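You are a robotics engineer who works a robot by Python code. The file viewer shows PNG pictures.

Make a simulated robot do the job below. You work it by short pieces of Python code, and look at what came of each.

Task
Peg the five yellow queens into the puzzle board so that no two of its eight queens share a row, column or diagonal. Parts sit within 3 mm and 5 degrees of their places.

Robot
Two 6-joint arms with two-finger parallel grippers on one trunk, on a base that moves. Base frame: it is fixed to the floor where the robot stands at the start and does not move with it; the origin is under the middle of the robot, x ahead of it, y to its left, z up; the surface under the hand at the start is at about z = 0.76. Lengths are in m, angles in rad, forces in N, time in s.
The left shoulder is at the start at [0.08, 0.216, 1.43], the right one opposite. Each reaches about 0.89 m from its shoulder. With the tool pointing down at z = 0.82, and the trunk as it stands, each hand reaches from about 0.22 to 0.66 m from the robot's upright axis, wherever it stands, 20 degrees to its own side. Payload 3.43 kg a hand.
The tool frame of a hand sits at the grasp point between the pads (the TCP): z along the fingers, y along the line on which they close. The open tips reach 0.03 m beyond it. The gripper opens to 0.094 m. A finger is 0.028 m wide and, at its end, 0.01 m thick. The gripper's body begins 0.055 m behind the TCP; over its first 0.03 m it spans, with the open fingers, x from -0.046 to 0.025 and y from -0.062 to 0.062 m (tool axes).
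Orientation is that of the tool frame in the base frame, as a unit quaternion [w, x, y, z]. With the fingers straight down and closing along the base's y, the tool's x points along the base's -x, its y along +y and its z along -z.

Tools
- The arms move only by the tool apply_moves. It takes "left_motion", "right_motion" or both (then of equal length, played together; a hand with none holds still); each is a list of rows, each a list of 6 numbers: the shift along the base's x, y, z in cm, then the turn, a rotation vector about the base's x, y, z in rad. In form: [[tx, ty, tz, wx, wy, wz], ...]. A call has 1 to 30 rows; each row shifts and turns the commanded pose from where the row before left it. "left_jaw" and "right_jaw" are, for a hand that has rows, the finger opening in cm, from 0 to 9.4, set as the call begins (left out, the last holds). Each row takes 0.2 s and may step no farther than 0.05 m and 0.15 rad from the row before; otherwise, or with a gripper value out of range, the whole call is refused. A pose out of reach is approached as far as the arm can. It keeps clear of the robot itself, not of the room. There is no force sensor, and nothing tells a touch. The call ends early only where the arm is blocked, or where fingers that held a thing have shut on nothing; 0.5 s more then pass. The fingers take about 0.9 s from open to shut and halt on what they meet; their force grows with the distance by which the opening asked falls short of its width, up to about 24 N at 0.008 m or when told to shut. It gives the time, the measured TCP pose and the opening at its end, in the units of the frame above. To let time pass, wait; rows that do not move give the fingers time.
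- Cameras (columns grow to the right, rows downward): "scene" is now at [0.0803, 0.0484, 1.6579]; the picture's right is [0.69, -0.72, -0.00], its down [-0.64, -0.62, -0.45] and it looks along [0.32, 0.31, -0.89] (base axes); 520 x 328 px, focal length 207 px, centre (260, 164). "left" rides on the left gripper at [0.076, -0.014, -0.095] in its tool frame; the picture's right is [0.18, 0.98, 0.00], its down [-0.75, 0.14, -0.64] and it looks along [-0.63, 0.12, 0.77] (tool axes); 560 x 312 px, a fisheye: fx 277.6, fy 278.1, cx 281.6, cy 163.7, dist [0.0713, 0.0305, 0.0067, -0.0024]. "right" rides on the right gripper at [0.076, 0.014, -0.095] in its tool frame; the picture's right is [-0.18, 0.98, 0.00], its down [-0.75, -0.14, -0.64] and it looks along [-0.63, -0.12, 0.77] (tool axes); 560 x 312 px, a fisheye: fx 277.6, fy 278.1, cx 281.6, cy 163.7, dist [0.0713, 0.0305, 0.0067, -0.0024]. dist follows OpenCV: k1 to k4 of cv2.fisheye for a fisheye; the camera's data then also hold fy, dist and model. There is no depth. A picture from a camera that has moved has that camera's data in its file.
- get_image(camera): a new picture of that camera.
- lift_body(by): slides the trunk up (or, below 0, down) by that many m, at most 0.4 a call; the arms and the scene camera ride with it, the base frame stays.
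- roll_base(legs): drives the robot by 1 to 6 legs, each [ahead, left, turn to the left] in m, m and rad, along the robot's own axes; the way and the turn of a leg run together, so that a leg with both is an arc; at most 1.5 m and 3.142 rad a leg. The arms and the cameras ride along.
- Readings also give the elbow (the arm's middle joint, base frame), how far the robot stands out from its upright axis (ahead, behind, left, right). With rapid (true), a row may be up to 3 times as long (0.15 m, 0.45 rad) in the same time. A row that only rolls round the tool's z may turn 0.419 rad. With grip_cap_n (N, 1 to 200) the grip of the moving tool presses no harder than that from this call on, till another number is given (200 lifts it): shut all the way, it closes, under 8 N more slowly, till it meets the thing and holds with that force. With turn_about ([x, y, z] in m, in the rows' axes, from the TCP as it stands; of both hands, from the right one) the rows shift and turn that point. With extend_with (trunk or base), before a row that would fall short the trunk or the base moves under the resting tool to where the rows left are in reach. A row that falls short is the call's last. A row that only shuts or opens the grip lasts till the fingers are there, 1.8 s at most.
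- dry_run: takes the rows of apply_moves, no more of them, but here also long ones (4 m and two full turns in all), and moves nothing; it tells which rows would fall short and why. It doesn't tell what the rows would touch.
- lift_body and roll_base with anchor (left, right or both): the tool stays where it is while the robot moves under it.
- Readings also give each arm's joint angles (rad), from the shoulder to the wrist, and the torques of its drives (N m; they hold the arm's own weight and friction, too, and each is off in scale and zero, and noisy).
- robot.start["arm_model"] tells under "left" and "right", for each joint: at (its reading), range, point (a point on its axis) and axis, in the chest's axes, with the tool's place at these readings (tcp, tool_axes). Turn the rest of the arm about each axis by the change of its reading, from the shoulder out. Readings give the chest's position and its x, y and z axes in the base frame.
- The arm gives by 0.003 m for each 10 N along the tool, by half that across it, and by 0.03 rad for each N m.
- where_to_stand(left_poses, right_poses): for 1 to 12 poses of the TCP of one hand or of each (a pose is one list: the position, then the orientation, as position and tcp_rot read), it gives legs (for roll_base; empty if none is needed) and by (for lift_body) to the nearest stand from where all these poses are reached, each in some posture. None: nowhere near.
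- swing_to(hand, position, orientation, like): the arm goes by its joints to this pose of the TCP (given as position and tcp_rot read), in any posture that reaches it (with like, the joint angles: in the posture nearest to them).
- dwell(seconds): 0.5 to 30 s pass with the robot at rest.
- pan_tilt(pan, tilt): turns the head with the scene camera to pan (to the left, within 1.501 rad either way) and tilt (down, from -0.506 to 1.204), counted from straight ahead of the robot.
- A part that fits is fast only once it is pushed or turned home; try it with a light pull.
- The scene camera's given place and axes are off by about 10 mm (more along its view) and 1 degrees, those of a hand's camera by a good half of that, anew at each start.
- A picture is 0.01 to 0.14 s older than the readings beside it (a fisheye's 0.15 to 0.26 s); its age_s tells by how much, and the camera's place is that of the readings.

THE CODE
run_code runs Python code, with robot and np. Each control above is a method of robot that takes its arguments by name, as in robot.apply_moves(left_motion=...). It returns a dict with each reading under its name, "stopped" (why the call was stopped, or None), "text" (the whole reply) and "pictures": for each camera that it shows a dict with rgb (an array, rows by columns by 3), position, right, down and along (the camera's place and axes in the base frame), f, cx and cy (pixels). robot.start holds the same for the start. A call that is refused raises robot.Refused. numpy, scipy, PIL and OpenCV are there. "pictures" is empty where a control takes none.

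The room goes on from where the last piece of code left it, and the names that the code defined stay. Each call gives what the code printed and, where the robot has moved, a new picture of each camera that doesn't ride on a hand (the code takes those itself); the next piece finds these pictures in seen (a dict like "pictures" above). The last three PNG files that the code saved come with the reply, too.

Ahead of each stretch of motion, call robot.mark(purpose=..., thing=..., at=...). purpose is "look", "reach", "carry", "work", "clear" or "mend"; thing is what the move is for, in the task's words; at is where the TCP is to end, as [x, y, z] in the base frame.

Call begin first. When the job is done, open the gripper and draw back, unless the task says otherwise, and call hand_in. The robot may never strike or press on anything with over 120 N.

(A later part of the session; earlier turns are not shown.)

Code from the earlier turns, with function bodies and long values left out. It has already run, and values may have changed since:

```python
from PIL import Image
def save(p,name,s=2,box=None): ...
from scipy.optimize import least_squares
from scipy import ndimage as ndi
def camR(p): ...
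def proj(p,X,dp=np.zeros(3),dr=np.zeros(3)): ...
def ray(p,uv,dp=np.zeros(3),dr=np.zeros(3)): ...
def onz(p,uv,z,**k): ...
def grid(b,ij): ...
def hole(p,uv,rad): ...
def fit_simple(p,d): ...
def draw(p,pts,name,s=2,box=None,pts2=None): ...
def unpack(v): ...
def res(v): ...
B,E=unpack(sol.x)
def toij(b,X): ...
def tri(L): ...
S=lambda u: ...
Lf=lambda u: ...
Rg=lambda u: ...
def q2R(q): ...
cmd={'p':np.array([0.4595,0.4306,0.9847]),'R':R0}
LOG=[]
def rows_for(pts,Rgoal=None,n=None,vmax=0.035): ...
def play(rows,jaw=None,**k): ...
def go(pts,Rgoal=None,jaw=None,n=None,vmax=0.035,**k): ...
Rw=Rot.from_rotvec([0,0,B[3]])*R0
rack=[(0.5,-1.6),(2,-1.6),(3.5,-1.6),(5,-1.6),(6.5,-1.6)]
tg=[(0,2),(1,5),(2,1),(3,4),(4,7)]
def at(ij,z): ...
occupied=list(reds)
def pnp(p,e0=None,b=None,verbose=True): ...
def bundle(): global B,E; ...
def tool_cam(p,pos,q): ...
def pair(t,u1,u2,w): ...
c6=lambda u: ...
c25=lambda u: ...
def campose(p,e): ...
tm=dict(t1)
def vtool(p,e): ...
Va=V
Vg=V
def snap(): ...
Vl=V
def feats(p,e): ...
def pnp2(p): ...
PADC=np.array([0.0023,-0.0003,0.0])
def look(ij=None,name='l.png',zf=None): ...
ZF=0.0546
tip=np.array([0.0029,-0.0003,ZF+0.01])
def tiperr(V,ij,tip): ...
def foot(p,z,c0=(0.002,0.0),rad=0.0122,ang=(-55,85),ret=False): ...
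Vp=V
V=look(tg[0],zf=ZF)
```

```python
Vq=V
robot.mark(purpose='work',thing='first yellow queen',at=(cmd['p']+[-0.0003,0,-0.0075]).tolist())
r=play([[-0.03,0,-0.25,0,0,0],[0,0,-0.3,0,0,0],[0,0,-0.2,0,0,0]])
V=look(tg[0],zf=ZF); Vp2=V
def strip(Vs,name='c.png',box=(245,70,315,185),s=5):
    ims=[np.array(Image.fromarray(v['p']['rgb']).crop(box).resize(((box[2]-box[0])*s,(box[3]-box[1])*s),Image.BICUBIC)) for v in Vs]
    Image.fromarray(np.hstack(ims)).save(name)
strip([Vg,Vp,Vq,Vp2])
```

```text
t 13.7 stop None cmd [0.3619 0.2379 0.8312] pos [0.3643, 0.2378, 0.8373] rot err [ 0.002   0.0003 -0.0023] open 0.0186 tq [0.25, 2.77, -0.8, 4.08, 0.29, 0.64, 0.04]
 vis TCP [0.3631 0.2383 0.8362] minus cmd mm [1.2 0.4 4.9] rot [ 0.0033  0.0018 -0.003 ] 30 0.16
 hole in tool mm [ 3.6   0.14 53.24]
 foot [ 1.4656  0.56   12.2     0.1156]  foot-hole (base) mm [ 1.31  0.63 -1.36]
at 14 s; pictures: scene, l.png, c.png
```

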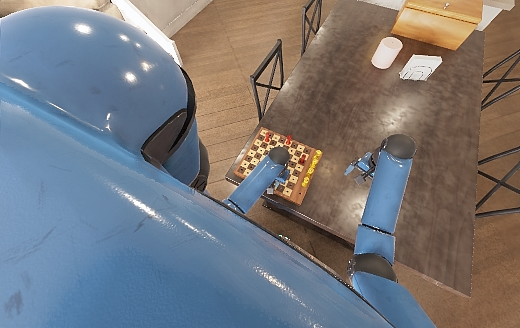

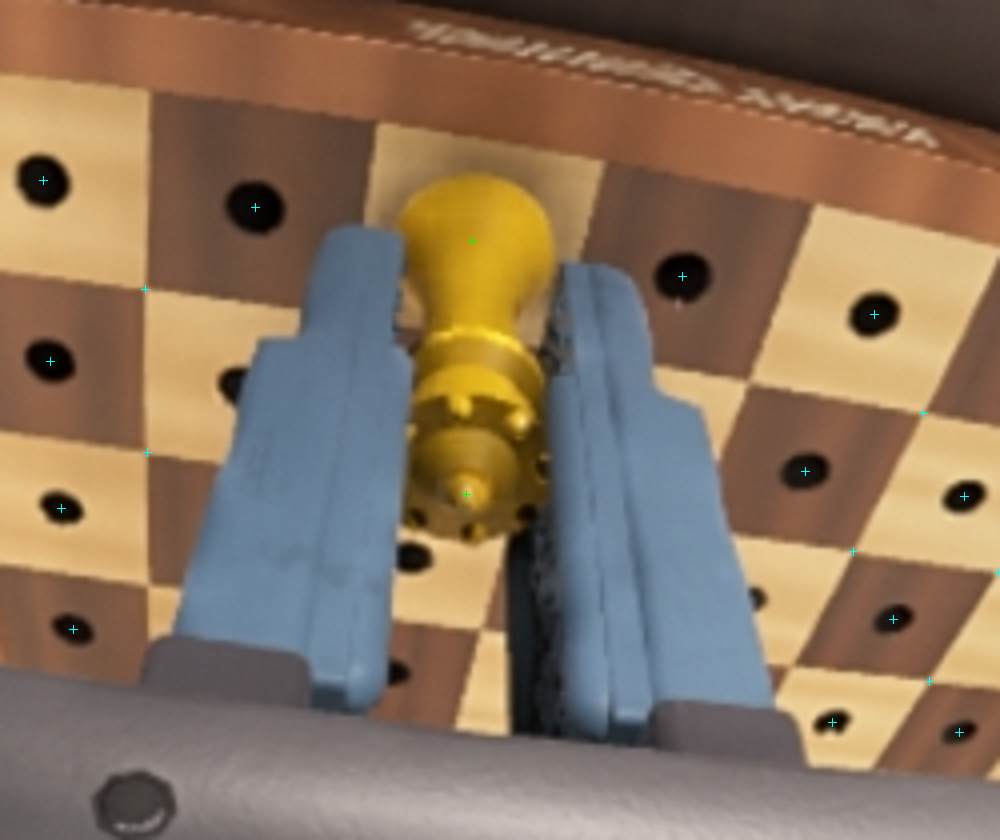

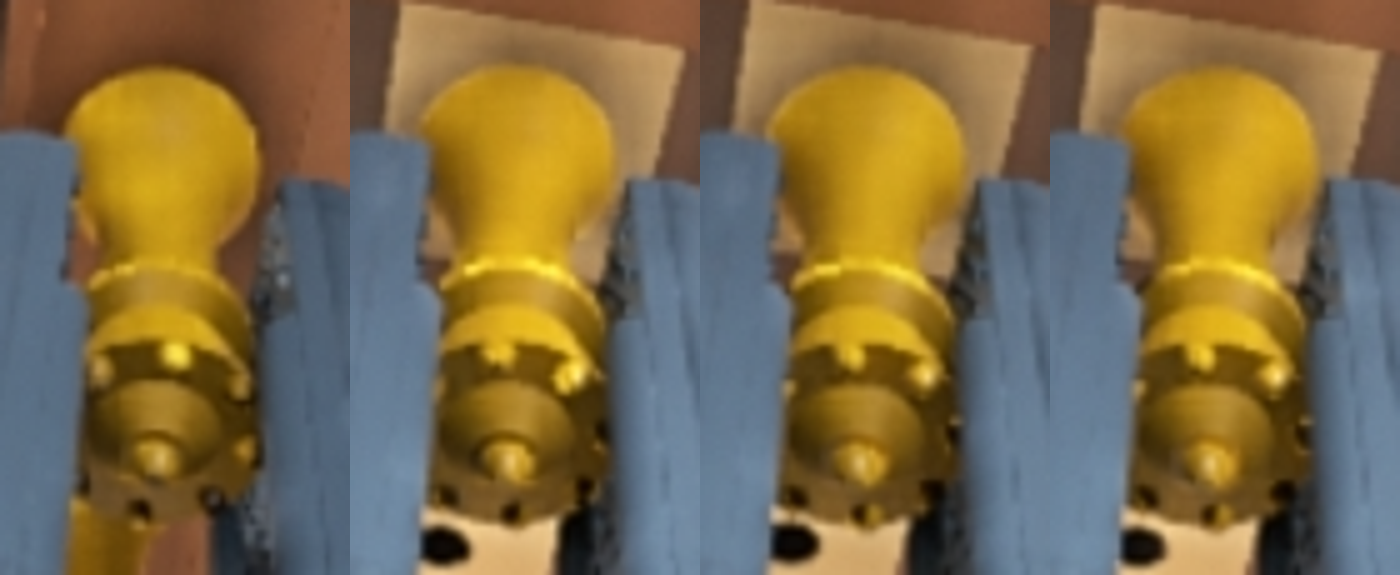

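```python
robot.mark(purpose='work',thing='first yellow queen',at=(cmd['p']+[0,0,0.009]).tolist())
r=play([[0,0,0.3,0,0,0],[0,0,0.35,0,0,0],[0,0,0.25,0,0,0]])
V=look(tg[0],zf=ZF); Vq2=V
strip([Vp,Vq,Vp2,Vq2])
```

```text
t 14.5 stop None cmd [0.3619 0.2379 0.8402] pos [0.3631, 0.2393, 0.8409] rot err [ 0.002   0.0003 -0.0023] open 0.0186 tq [0.51, 6.38, -0.74, 7.57, 0.07, 0.01, 0.03]
 vis TCP [0.3635 0.2386 0.838 ] minus cmd mm [ 1.6  0.7 -2.2] rot [ 0.0029  0.002  -0.0027] 31 0.18
 hole in tool mm [ 4.04 -0.05 55.04]
 foot [ 1.7362  0.5369 12.2     0.0936]  foot-hole (base) mm [1.43 0.83 0.44]
at 15 s; pictures: scene, l.png, c.png
```

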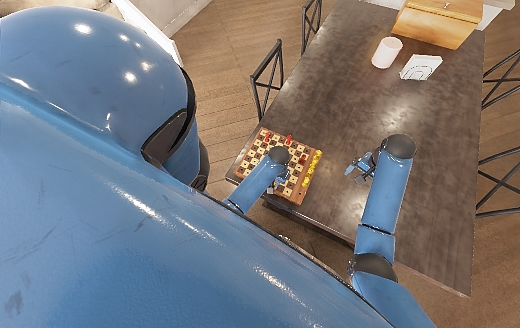

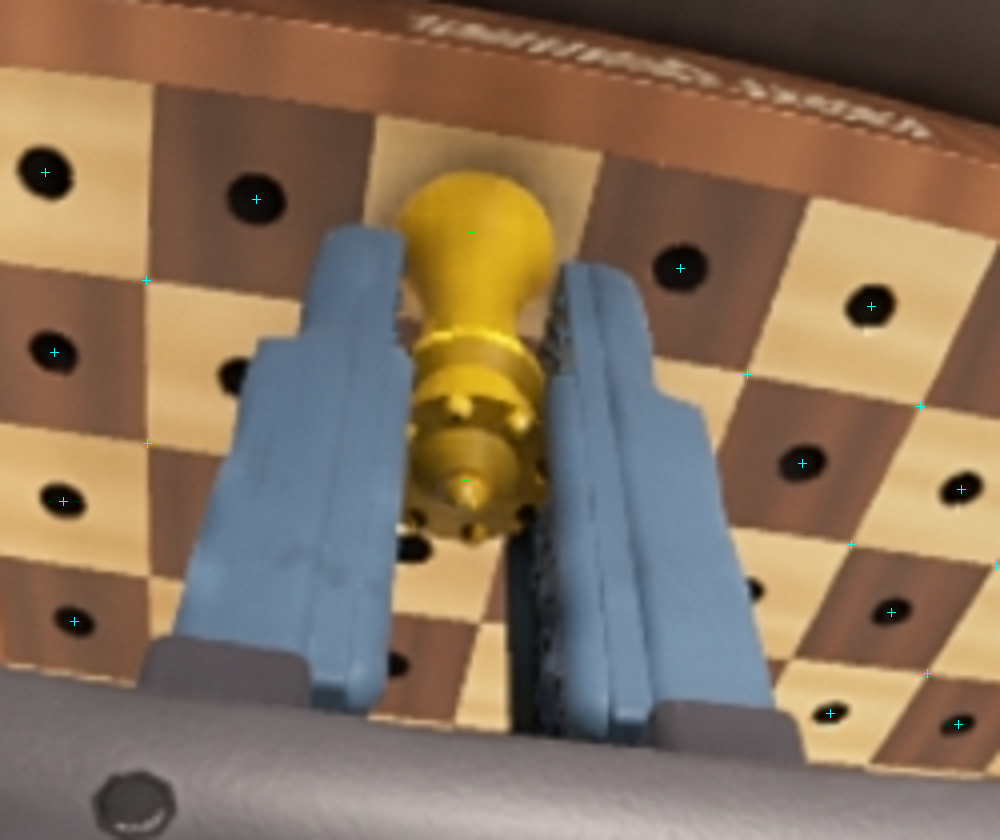

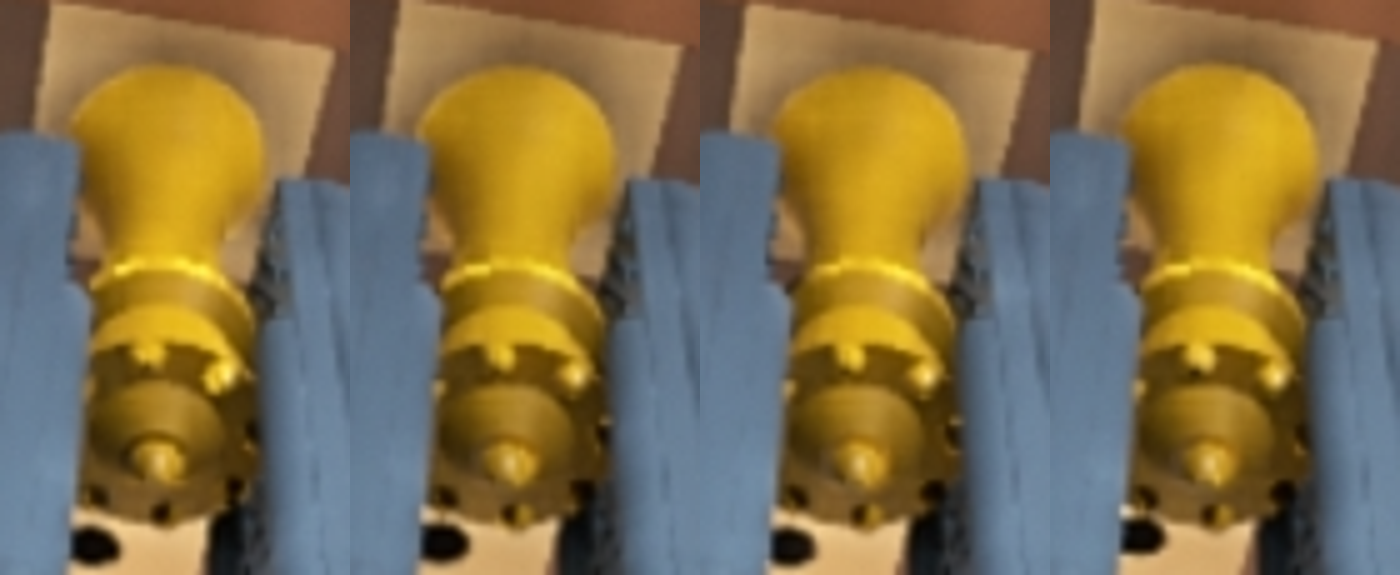

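```python
robot.mark(purpose='work',thing='first yellow queen',at=(cmd['p']+[0,0,-0.0045]).tolist())
r=play([[-0.02,-0.02,-0.25,0,0,0],[0,0,-0.2,0,0,0]])
robot.mark(purpose='clear',thing='first yellow queen',at=(cmd['p']+[0,0,0.055]).tolist())
r=play([[0]*6],jaw=3.6)
occupied.append(tg[0])
V=look(tg[0]); print(foot(V['p'],V['h'][2],c0=V['h'][:2]))
Vrel=[V]
```

```text
t 15.2 stop None cmd [0.3617 0.2377 0.8357] pos [0.362, 0.2382, 0.8365] rot err [ 0.0037  0.0026 -0.0023] open 0.0186 tq [0.0, 5.1, -0.95, 7.55, 0.16, -0.14, 0.06]
t 16.0 stop None cmd [0.3617 0.2377 0.8357] pos [0.362, 0.2382, 0.8362] rot err [ 0.0037  0.0026 -0.0023] open 0.0357 tq [0.21, 6.92, -0.8, 7.63, 0.11, -0.05, 0.04]
 vis TCP [0.3622 0.2376 0.8358] minus cmd mm [ 0.6 -0.1  0. ] rot [ 0.0045  0.0024 -0.002 ] 26 0.16
 hole in tool mm [ 2.58  0.5  52.83]
[ 1.8834  0.4776 12.2     0.1149]
at 16 s; pictures: scene, l.png
```

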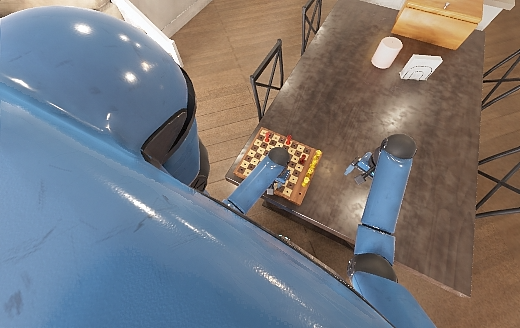

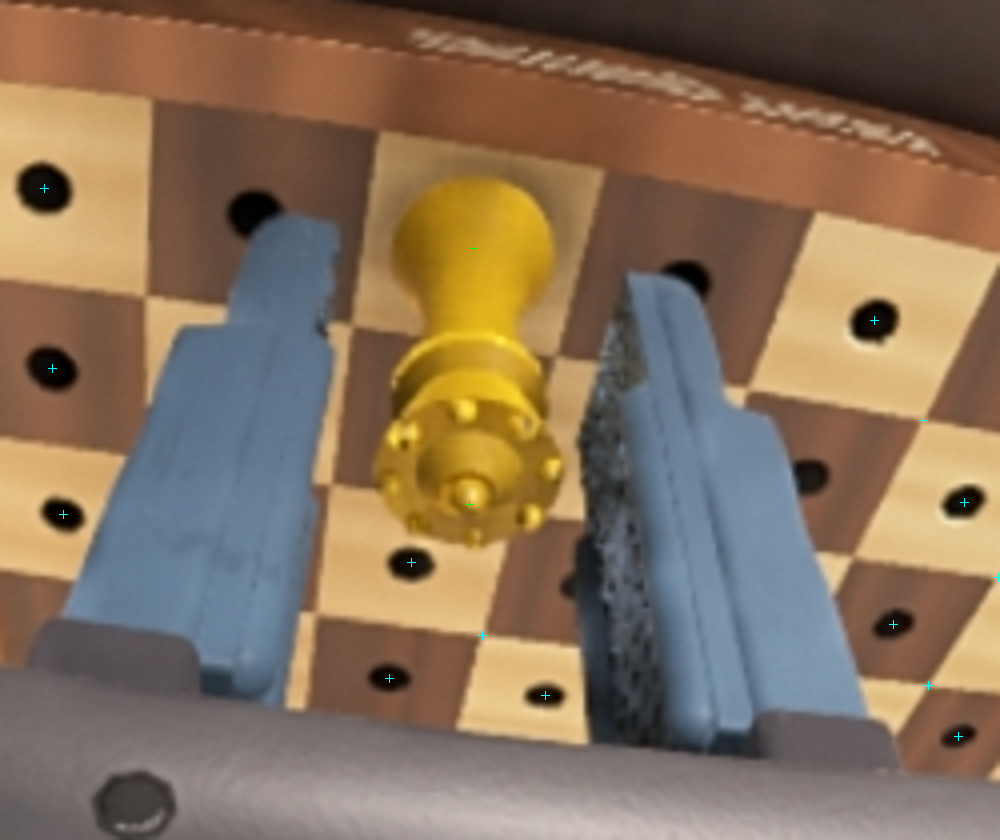

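```python
def arc(D,zc,zt,via=None):
    S=cmd['p'].copy(); D=np.array(D,float)
    a=np.r_[S[:2],max(zc,S[2])]; b=np.r_[D[:2],max(zc,D[2])]
    d=b-a; d[2]=0; L=np.linalg.norm(d); u=d/L; w=min(0.04,L/2)
    pts=[a]
    for t in np.linspace(0,np.pi/2,7)[1:]: pts.append(a+u*w*(1-np.cos(t))+[0,0,(zt-a[2])*np.sin(t)])
    for t in np.linspace(np.pi/2,0,7): pts.append(b-u*w*(1-np.cos(t))+[0,0,(zt-b[2])*np.sin(t)])
    return pts+[D]
names=['first','second','third','fourth','fifth']
def graspT(k,R=None):
    R=Rw.as_matrix() if R is None else R
    X=at(rack[k],B[2]+0.045)-R@np.array([PADC[0],PADC[1],ZF-0.045]); return X
def reach(k):
    G=graspT(k)
    robot.mark(purpose='reach',thing=names[k]+' yellow queen',at=G.tolist())
    r=go(arc(G+[0,0,0.01],0.884,0.904),vmax=0.04)
    V=look(rack[k]); V['corr']=graspT(k,V['R'])-V['T']; print(' corr mm',V['corr']*1000)
    return V
V=reach(1); save(V['p'],'l2.png',2)
```

```text
t 18.2 stop None cmd [0.4595 0.1437 0.8476] pos [0.4592, 0.1443, 0.8466] rot err [ 0.002   0.0003 -0.0003] open 0.0357 tq [0.04, 12.41, -0.9, 7.96, 0.13, 0.05, 0.06]
 vis TCP [0.461  0.1441 0.848 ] minus cmd mm [1.5 0.4 0.4] rot [ 0.0022  0.0034 -0.0015] 63 0.16
 hole in tool mm [ 3.68 -0.48 65.05]
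 corr mm [ -1.4613  -0.451  -10.4501]
at 18 s; pictures: scene, l.png, l2.png
```

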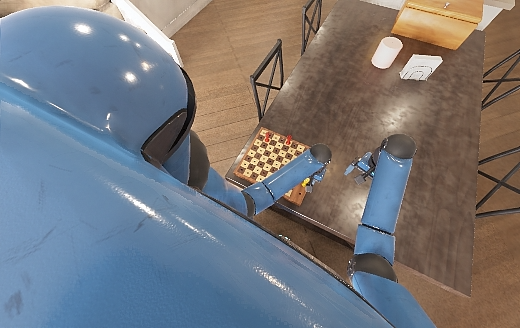

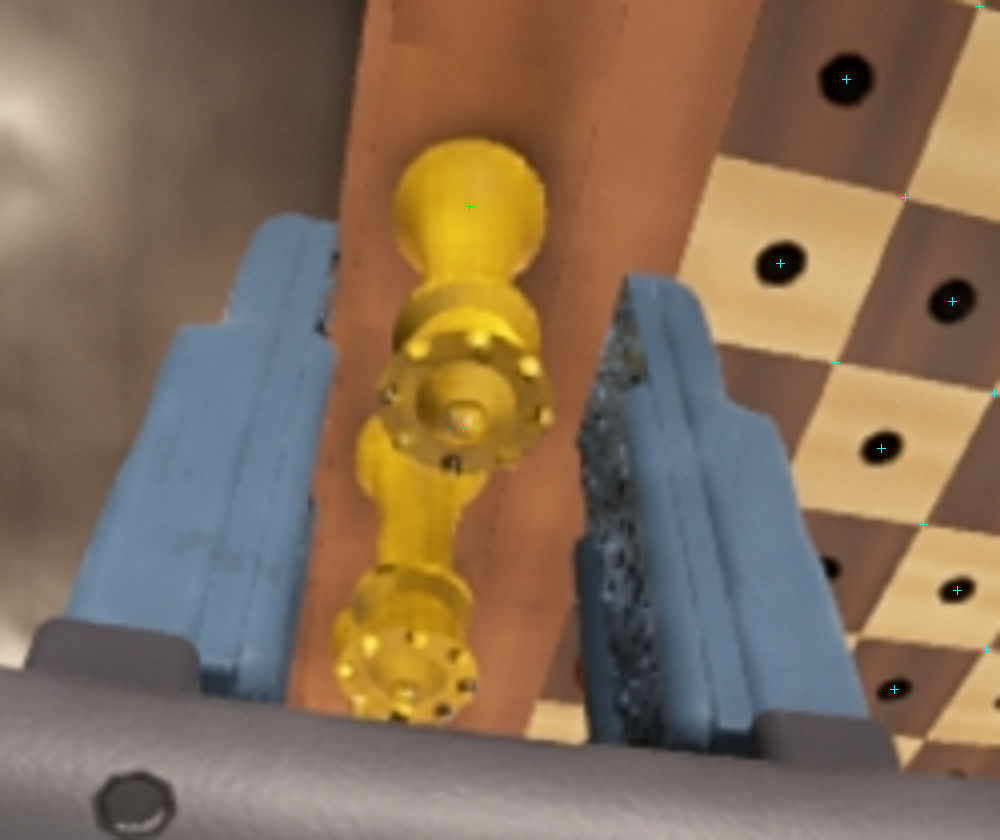

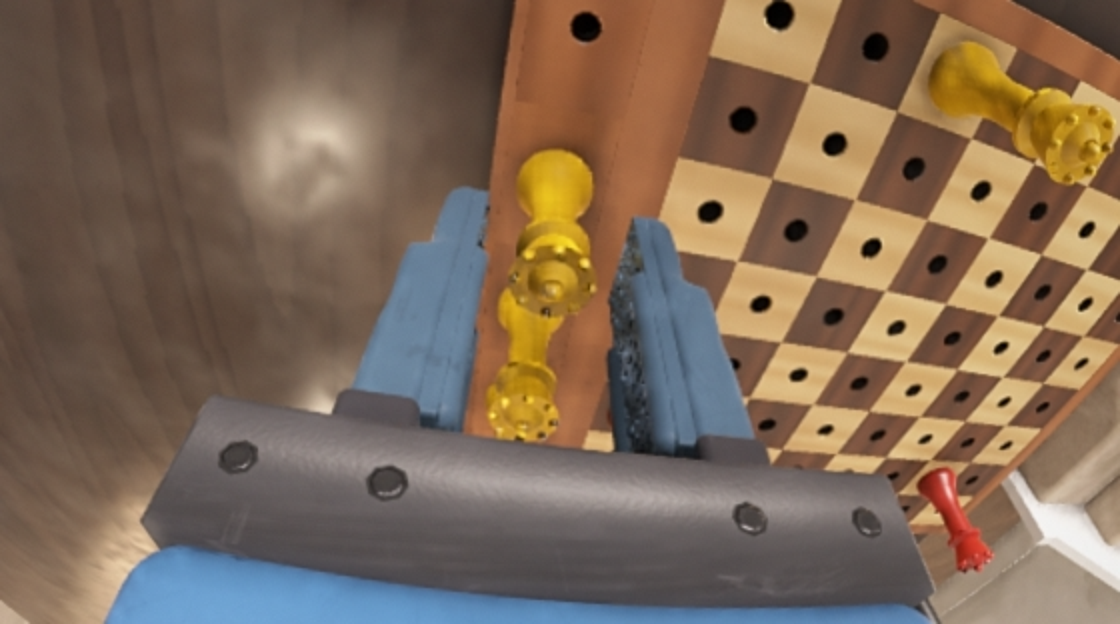

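```python
def grasp(k,V):
    G=cmd['p']+V['corr']
    robot.mark(purpose='reach',thing=names[k]+' yellow queen',at=G.tolist())
    go([G],n=2,jaw=2.9)
    r=play([[0]*6],jaw=0)
    Vg=look(rack[k],name='g.png'); Vg['zf']=Vg['h'][2]; Vg['foot']=foot(Vg['p'],Vg['zf']); Vg['open']=r['left_opening']; print(' foot',Vg['foot'])
    return Vg
def measure(k,zf):
    V=look(tg[k]); f=foot(V['p'],zf); V['foot']=f
    V['tip']=np.array([f[0]/1000+0.0009,f[1]/1000-0.0001,zf+0.01]); print(' foot',f)
    V['err']=tiperr(V,tg[k],V['tip']); return V
def carry(k,Vg,zc=0.024,zt=0.04,bias=(0.0008,0.0004,0)):
    zf=Vg['zf']
    D=at(tg[k],B[2])-Vg['R']@np.array([Vg['foot'][0]/1000+0.0009,Vg['foot'][1]/1000,zf])-np.array(bias)
    robot.mark(purpose='carry',thing=names[k]+' yellow queen',at=D.tolist())
    go(arc(D+[0,0,0.02],D[2]+zc,D[2]+zt),vmax=0.034)
    return measure(k,zf)
Vside=[V]
Vg=grasp(1,V)
if 0.017<Vg['open']<0.0215:
    V=carry(1,Vg)
```

```text
t 19.2 stop None cmd [0.4581 0.1433 0.8371] pos [0.4583, 0.145, 0.8376] rot err [ 0.      0.     -0.0003] open 0.0289 tq [0.24, 12.88, -0.77, 7.56, 0.1, 0.02, 0.06]
t 20.0 stop None cmd [0.4581 0.1433 0.8371] pos [0.4576, 0.1433, 0.8378] rot err [ 0.002   0.0003 -0.0003] open 0.0192 tq [0.12, 13.04, -0.91, 7.6, 0.11, -0.01, 0.05]
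 vis TCP [0.4587 0.1436 0.8374] minus cmd mm [0.6 0.3 0.3] rot [ 0.0014  0.0019 -0.0019] 63 0.17
 hole in tool mm [ 1.38 -0.5  54.43]
 foot [ 0.3255 -0.3802 12.2     0.1633]
t 22.7 stop None cmd [0.3627 0.3424 0.8574] pos [0.3623, 0.3438, 0.8583] rot err [ 0.      0.     -0.0023] open 0.0192 tq [-0.09, 7.59, -0.89, 8.03, 0.0, 0.05, 0.11]
 vis TCP [0.3614 0.3434 0.8611] minus cmd mm [-1.4  1.   3.7] rot [ 0.0004  0.005  -0.0014] 48 0.16
 hole in tool mm [-0.95 -1.61 78.09]
 foot [ 0.4468 -0.6264 12.2     0.3516]
 tip err mm [-2.39  0.18 23.68]
at 23 s; pictures: scene, g.png, l.png
```

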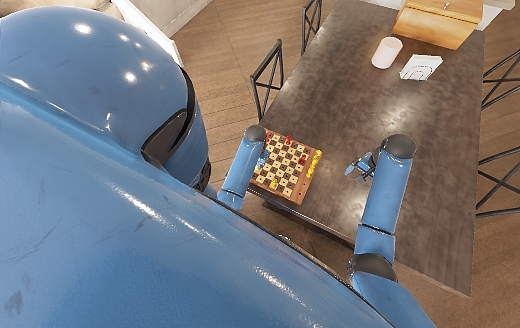

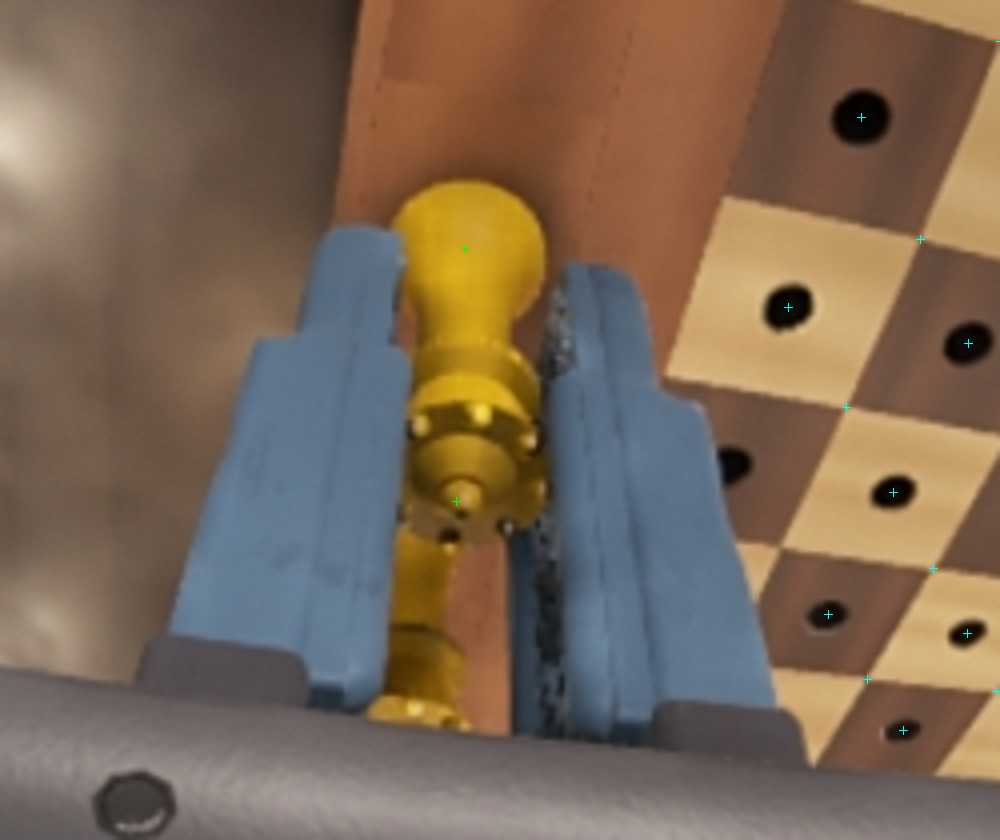

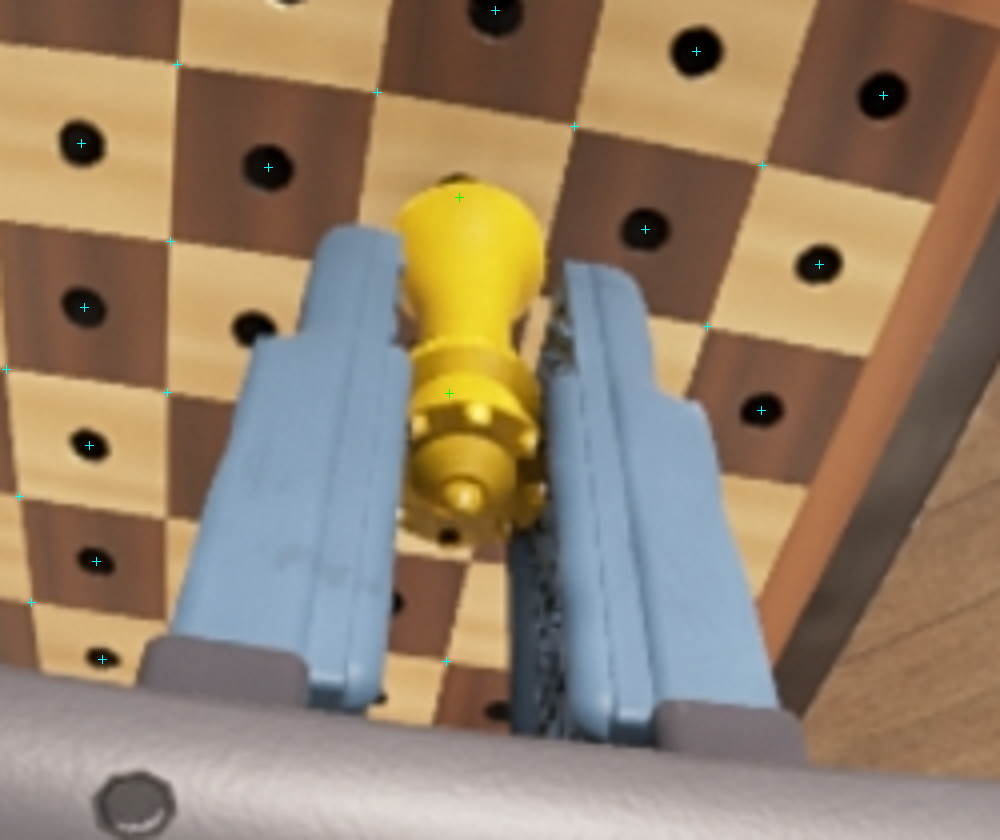

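```python
for _ in range(2):
    V=measure(1,Vg['zf']); print(V['p']['age_s'],V['p']['position'])
rr=robot.get_image(camera='left'); print({k:v for k,v in rr.items() if k!='pictures'})
```

```text
vis TCP [0.3614 0.3434 0.8611] minus cmd mm [-1.4  1.   3.7] rot [ 0.0004  0.005  -0.0014] 48 0.17
 hole in tool mm [-0.95 -1.6  78.09]
 foot [ 0.4632 -0.6358 12.2     0.351 ]
 tip err mm [-2.4   0.16 23.67]
0.219 [0.2932 0.3084 0.9534]
 vis TCP [0.3614 0.3434 0.8611] minus cmd mm [-1.4  1.   3.7] rot [ 0.0004  0.005  -0.0014] 48 0.16
 hole in tool mm [-0.95 -1.61 78.09]
 foot [ 0.4807 -0.6356 12.2     0.3498]
 tip err mm [-2.42  0.16 23.68]
0.219 [0.2932 0.3084 0.9534]
{'stopped': None, 'text': 'taken', 'taken': ''}
at 23 s; pictures: l.png
```

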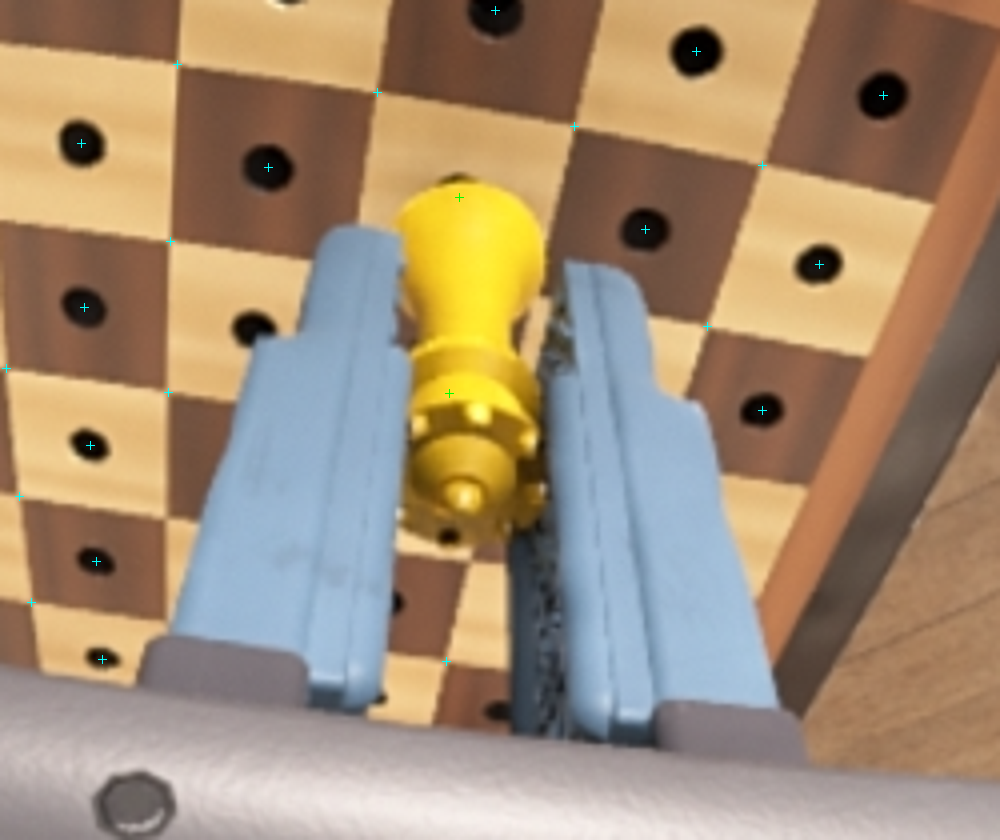

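```python
r=robot.dwell(seconds=0.5); print(r['clock'],r['left_position'])
def snap():
    r=robot.get_image(camera='left'); return r['pictures']['left']
V=measure(1,Vg['zf']); print(V['p']['age_s'],V['p']['position'])
```

```text
23.2 [0.3622, 0.3437, 0.8586]
 vis TCP [0.3613 0.3441 0.8576] minus cmd mm [-1.5  1.7  0.2] rot [ 0.0014  0.0038 -0.0011] 46 0.16
 hole in tool mm [-0.74 -2.37 74.61]
 foot [ 0.314  -0.4121 12.2     0.1741]
 tip err mm [-2.36  1.2  20.2 ]
0.23 [0.2931 0.3082 0.9536]
at 23 s; pictures: scene, l.png
```

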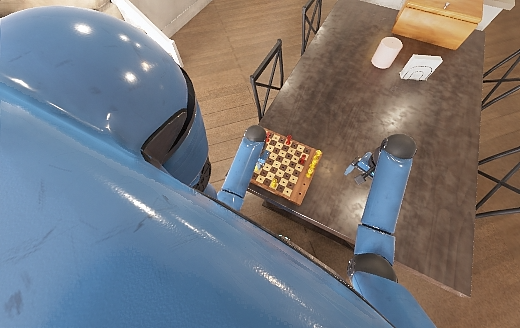

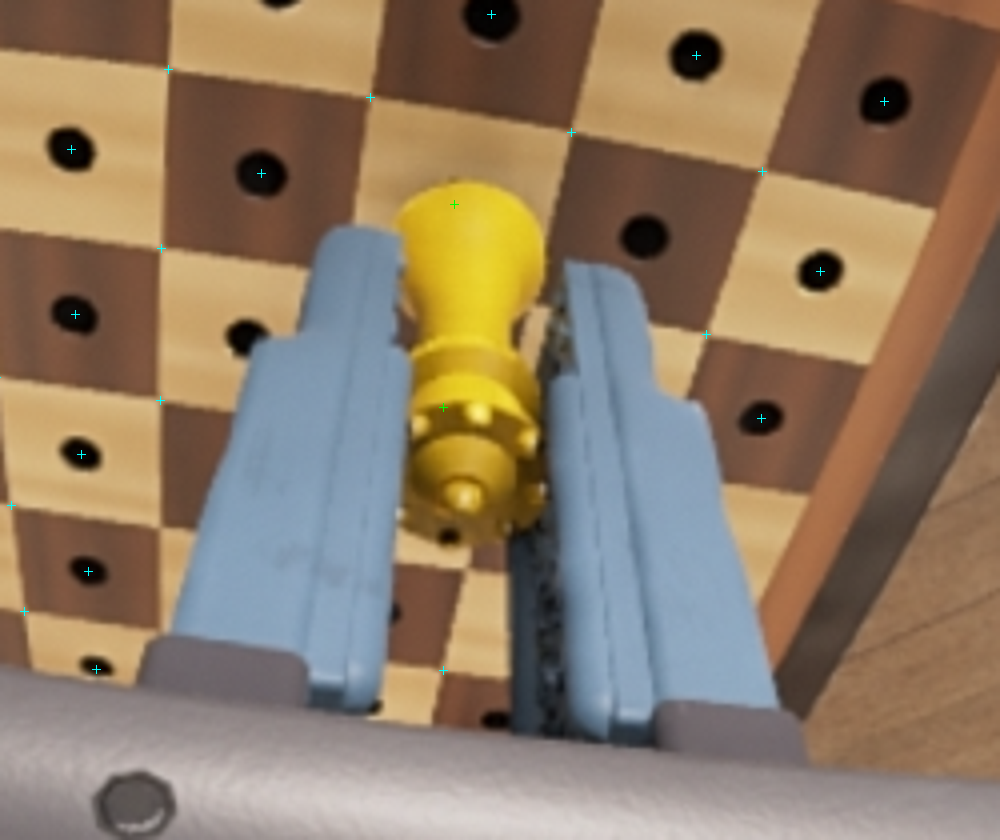

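```python
def snap():
    robot.dwell(seconds=0.5)
    r=robot.get_image(camera='left'); return r['pictures']['left']
e=V['err']
go([cmd['p']+[-e[0]*0.9,-e[1],-0.003]],n=2)
V=measure(1,Vg['zf'])
```

```text
t 23.9 stop None cmd [0.3649 0.3412 0.8544] pos [0.3653, 0.3422, 0.8553] rot err [ 0.002   0.0003 -0.0003] open 0.0192 tq [0.15, 8.25, -0.81, 7.68, 0.17, -0.03, 0.04]
 vis TCP [0.3651 0.3414 0.8546] minus cmd mm [0.2 0.2 0.2] rot [ 0.0018  0.0039 -0.0006] 49 0.17
 hole in tool mm [ 2.12  1.3  71.67]
 foot [ 0.3181 -0.4325 12.2     0.4226]
 tip err mm [ 1.42 -1.51 17.24]
at 24 s; pictures: scene, l.png
```

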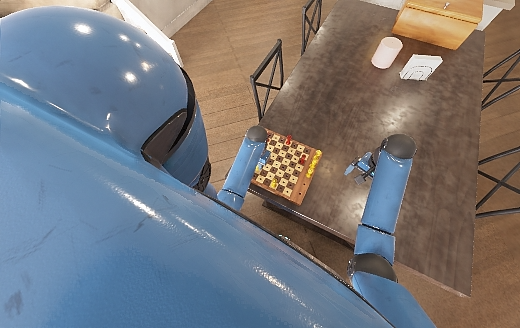

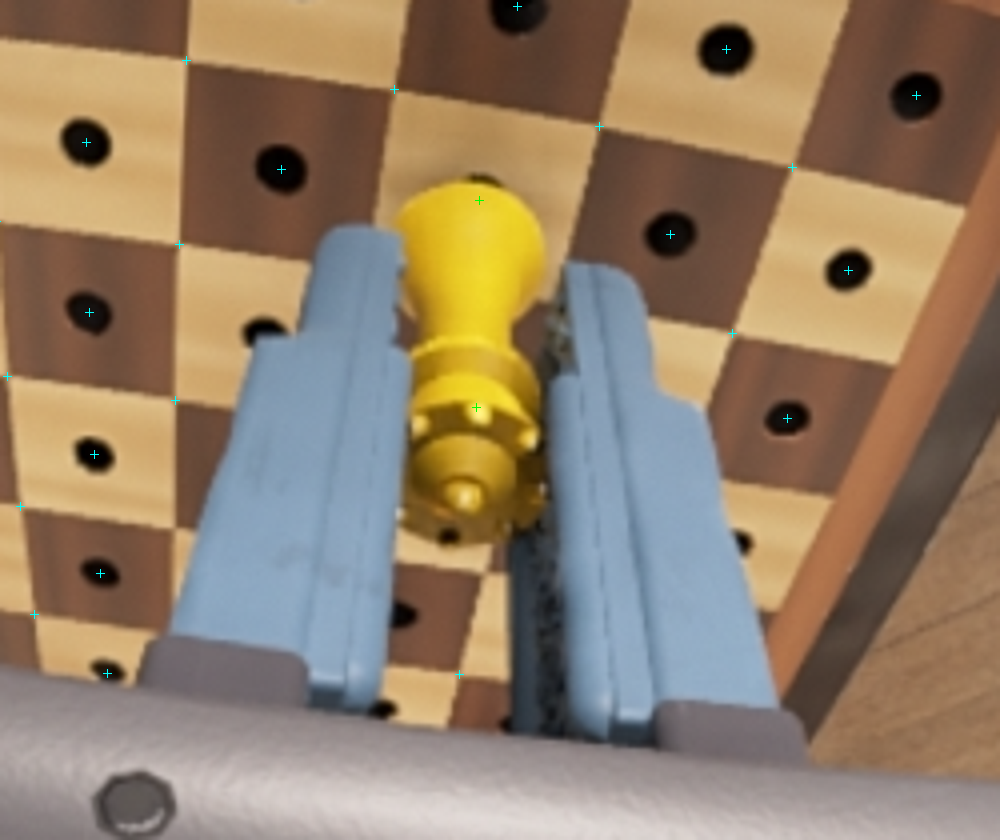

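```python
e=V['err']
go([cmd['p']+[-e[0]*0.75,-e[1]*0.75,-0.002]],n=2)
V=measure(1,Vg['zf'])
for c,r_ in LOG[-4:]: print(r_['left_joint angles'],r_['chest position'])
```

```text
t 25.1 stop None cmd [0.3638 0.3423 0.8524] pos [0.3641, 0.3419, 0.8523] rot err [ 0.      0.     -0.0023] open 0.0192 tq [0.37, 7.55, -0.85, 7.75, 0.06, 0.05, 0.06]
 vis TCP [0.3644 0.3427 0.8523] minus cmd mm [ 0.6  0.4 -0.1] rot [ 0.0022  0.0039 -0.001 ] 46 0.2
 hole in tool mm [ 1.93 -0.21 69.32]
 foot [ 0.2582 -0.3534 12.2     0.1763]
 tip err mm [ 0.82 -0.02 14.89]
[-0.188, 0.082, 0.0, 1.515, 0.0, -1.597, 0.48] [0.0005, -0.0002, 1.4295]
[0.428, -0.131, 0.0, 1.808, 0.0, -1.677, -0.136] [0.0006, -0.0002, 1.4295]
[0.415, -0.122, 0.0, 1.792, -0.002, -1.67, -0.122] [0.0006, -0.0002, 1.4295]
[0.421, -0.124, 0.0, 1.785, 0.0, -1.662, -0.127] [0.0005, -0.0001, 1.4295]
at 26 s; pictures: scene, l.png
```

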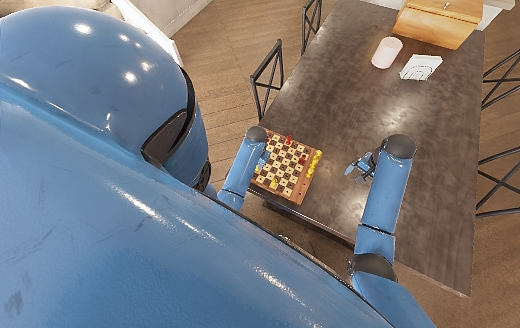

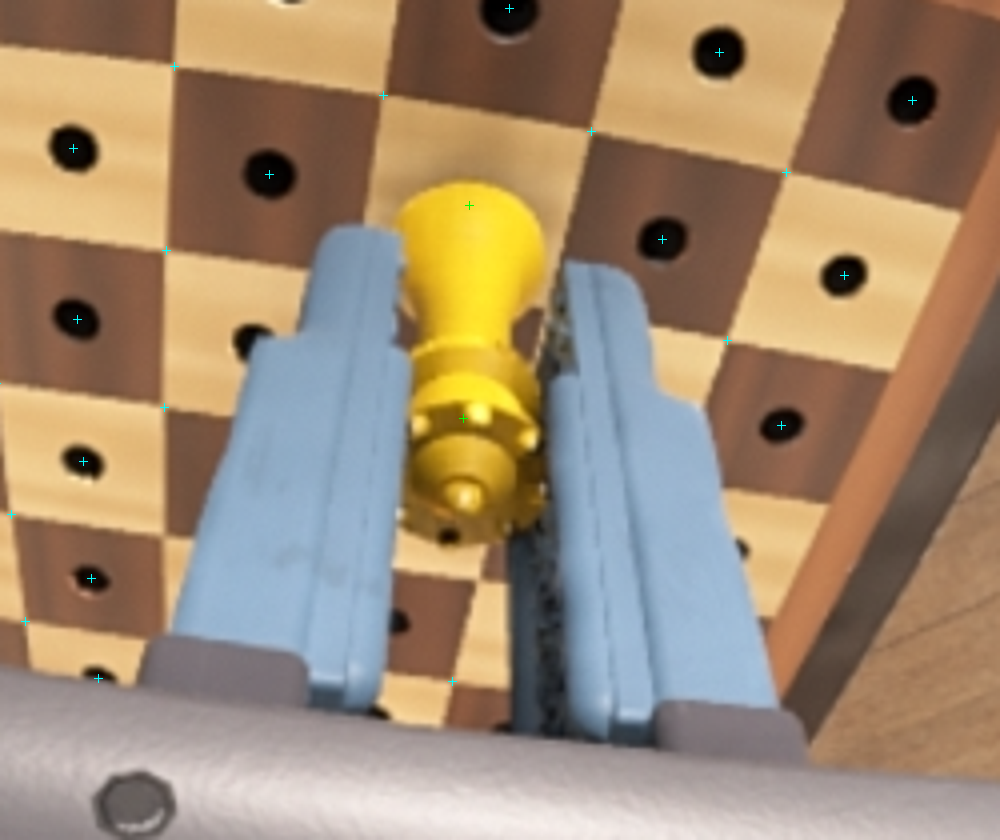

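```python
def insert(k,V,zf,dxy=None):
    e=V['err']*100; d=-e[:2] if dxy is None else np.array(dxy)*100
    tq0=np.array(LOG[-1][1]['left_joint torques'])
    robot.mark(purpose='work',thing=names[k]+' yellow queen',at=(cmd['p']+np.r_[d,-e[2]-0.3]/100).tolist())
    h=e[2]-0.7
    r=play([[d[0],d[1],-0.15*h,0,0,0],[0,0,-0.25*h,0,0,0],[0,0,-0.3*h,0,0,0],[0,0,-0.3*h,0,0,0]])
    dt=np.array(r['left_joint torques'])-tq0
    if dt[3]<-1.0 or r['stopped']:
        print('resistance',dt); return measure(k,zf),False
    r=play([[0,0,-0.4,0,0,0],[0,0,-0.35,0,0,0],[0,0,-0.25,0,0,0]])
    return measure(k,zf),True
V,ok=insert(1,V,Vg['zf'])
```

```text
t 26.7 stop None cmd [0.363  0.3423 0.8445] pos [0.3632, 0.3425, 0.8442] rot err [ 0.002   0.0003 -0.0023] open 0.0192 tq [0.34, 8.86, -0.84, 7.63, 0.25, -0.09, 0.04]
t 27.6 stop None cmd [0.363  0.3423 0.8345] pos [0.3649, 0.3418, 0.8377] rot err [ 0.0043 -0.0014 -0.0003] open 0.0192 tq [-0.46, 5.28, -0.9, 4.91, 0.62, -0.04, 0.08]
 vis TCP [0.3637 0.3416 0.8373] minus cmd mm [ 0.7 -0.7  2.8] rot [ 0.0049  0.0021 -0.0006] 36 0.19
 hole in tool mm [ 1.08  0.64 54.3 ]
 foot [ 0.1843  0.3238 12.2     0.3848]
 tip err mm [ 0.09 -0.35 -0.13]
at 28 s; pictures: scene, l.png
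```

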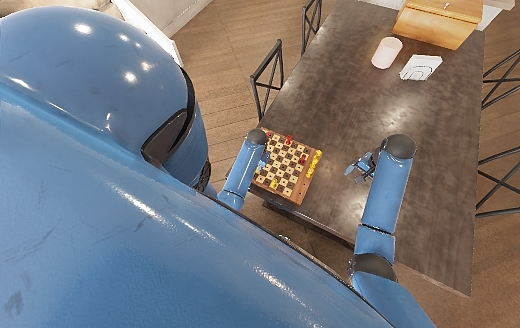

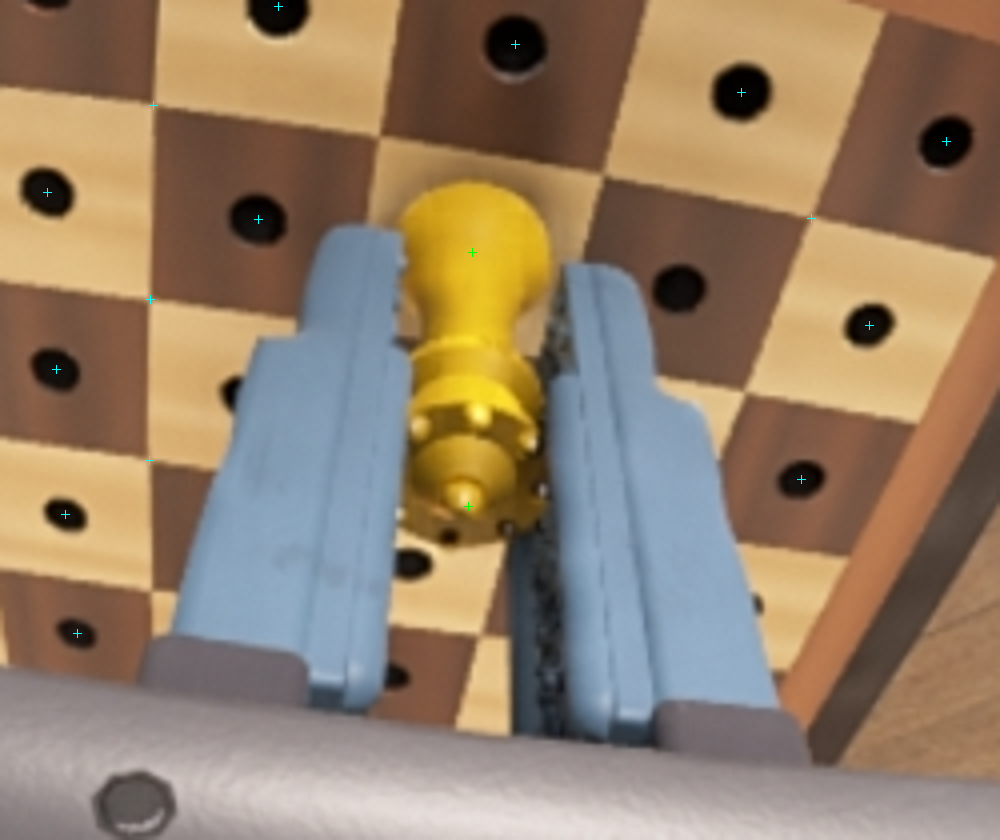

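```python
BIAS=np.array([0.0005,0.0003,0.0001])
def release(k):
    robot.mark(purpose='clear',thing=names[k]+' yellow queen',at=np.r_[cmd['p'][:2],0.884].tolist())
    play([[0,0,0.22,0,0,0],[0]*6],jaw=3.6)
    occupied.append(tg[k])
    p=robot.get_image(camera='left')['pictures']['left']; save(p,'rel.png',2); return p
TAIL=[[0,0,-0.4,0,0,0],[0,0,-0.2,0,0,0]]
def reach(k):
    G=graspT(k)-BIAS
    robot.mark(purpose='reach',thing=names[k]+' yellow queen',at=G.tolist())
    r=play(rows_for(arc(G+[0,0,0.014],0.884,0.904),vmax=0.04)+TAIL)
    V=look(rack[k]); full=graspT(k,V['R'])-V['T']; print(' corr mm',full*1000)
    V['corr']=full*[0.5,0.5,1]
    save(V['p'],'l2.png',2); Vside.append(V)
    return V
prel=release(1)
V=reach(2)
```

```text
t 29.0 stop None cmd [0.363  0.3423 0.8367] pos [0.3623, 0.3398, 0.8357] rot err [ 0.0023 -0.0017 -0.0003] open 0.0365 tq [0.39, 8.47, -0.83, 7.83, 0.11, -0.05, 0.03]
t 32.3 stop None cmd [0.5065 0.1578 0.8455] pos [0.5067, 0.16, 0.8441] rot err [ 0.0023 -0.0017 -0.0003] open 0.0365 tq [0.04, 16.17, -0.77, 7.89, 0.1, -0.03, 0.05]
 vis TCP [0.5081 0.158  0.8447] minus cmd mm [ 1.6  0.2 -0.8] rot [ 0.0052  0.0001 -0.0014] 62 0.15
 hole in tool mm [ 3.39 -0.25 61.7 ]
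 corr mm [-1.0614  0.0067 -7.0965]
at 33 s; pictures: scene, rel.png, l.png, l2.png
```

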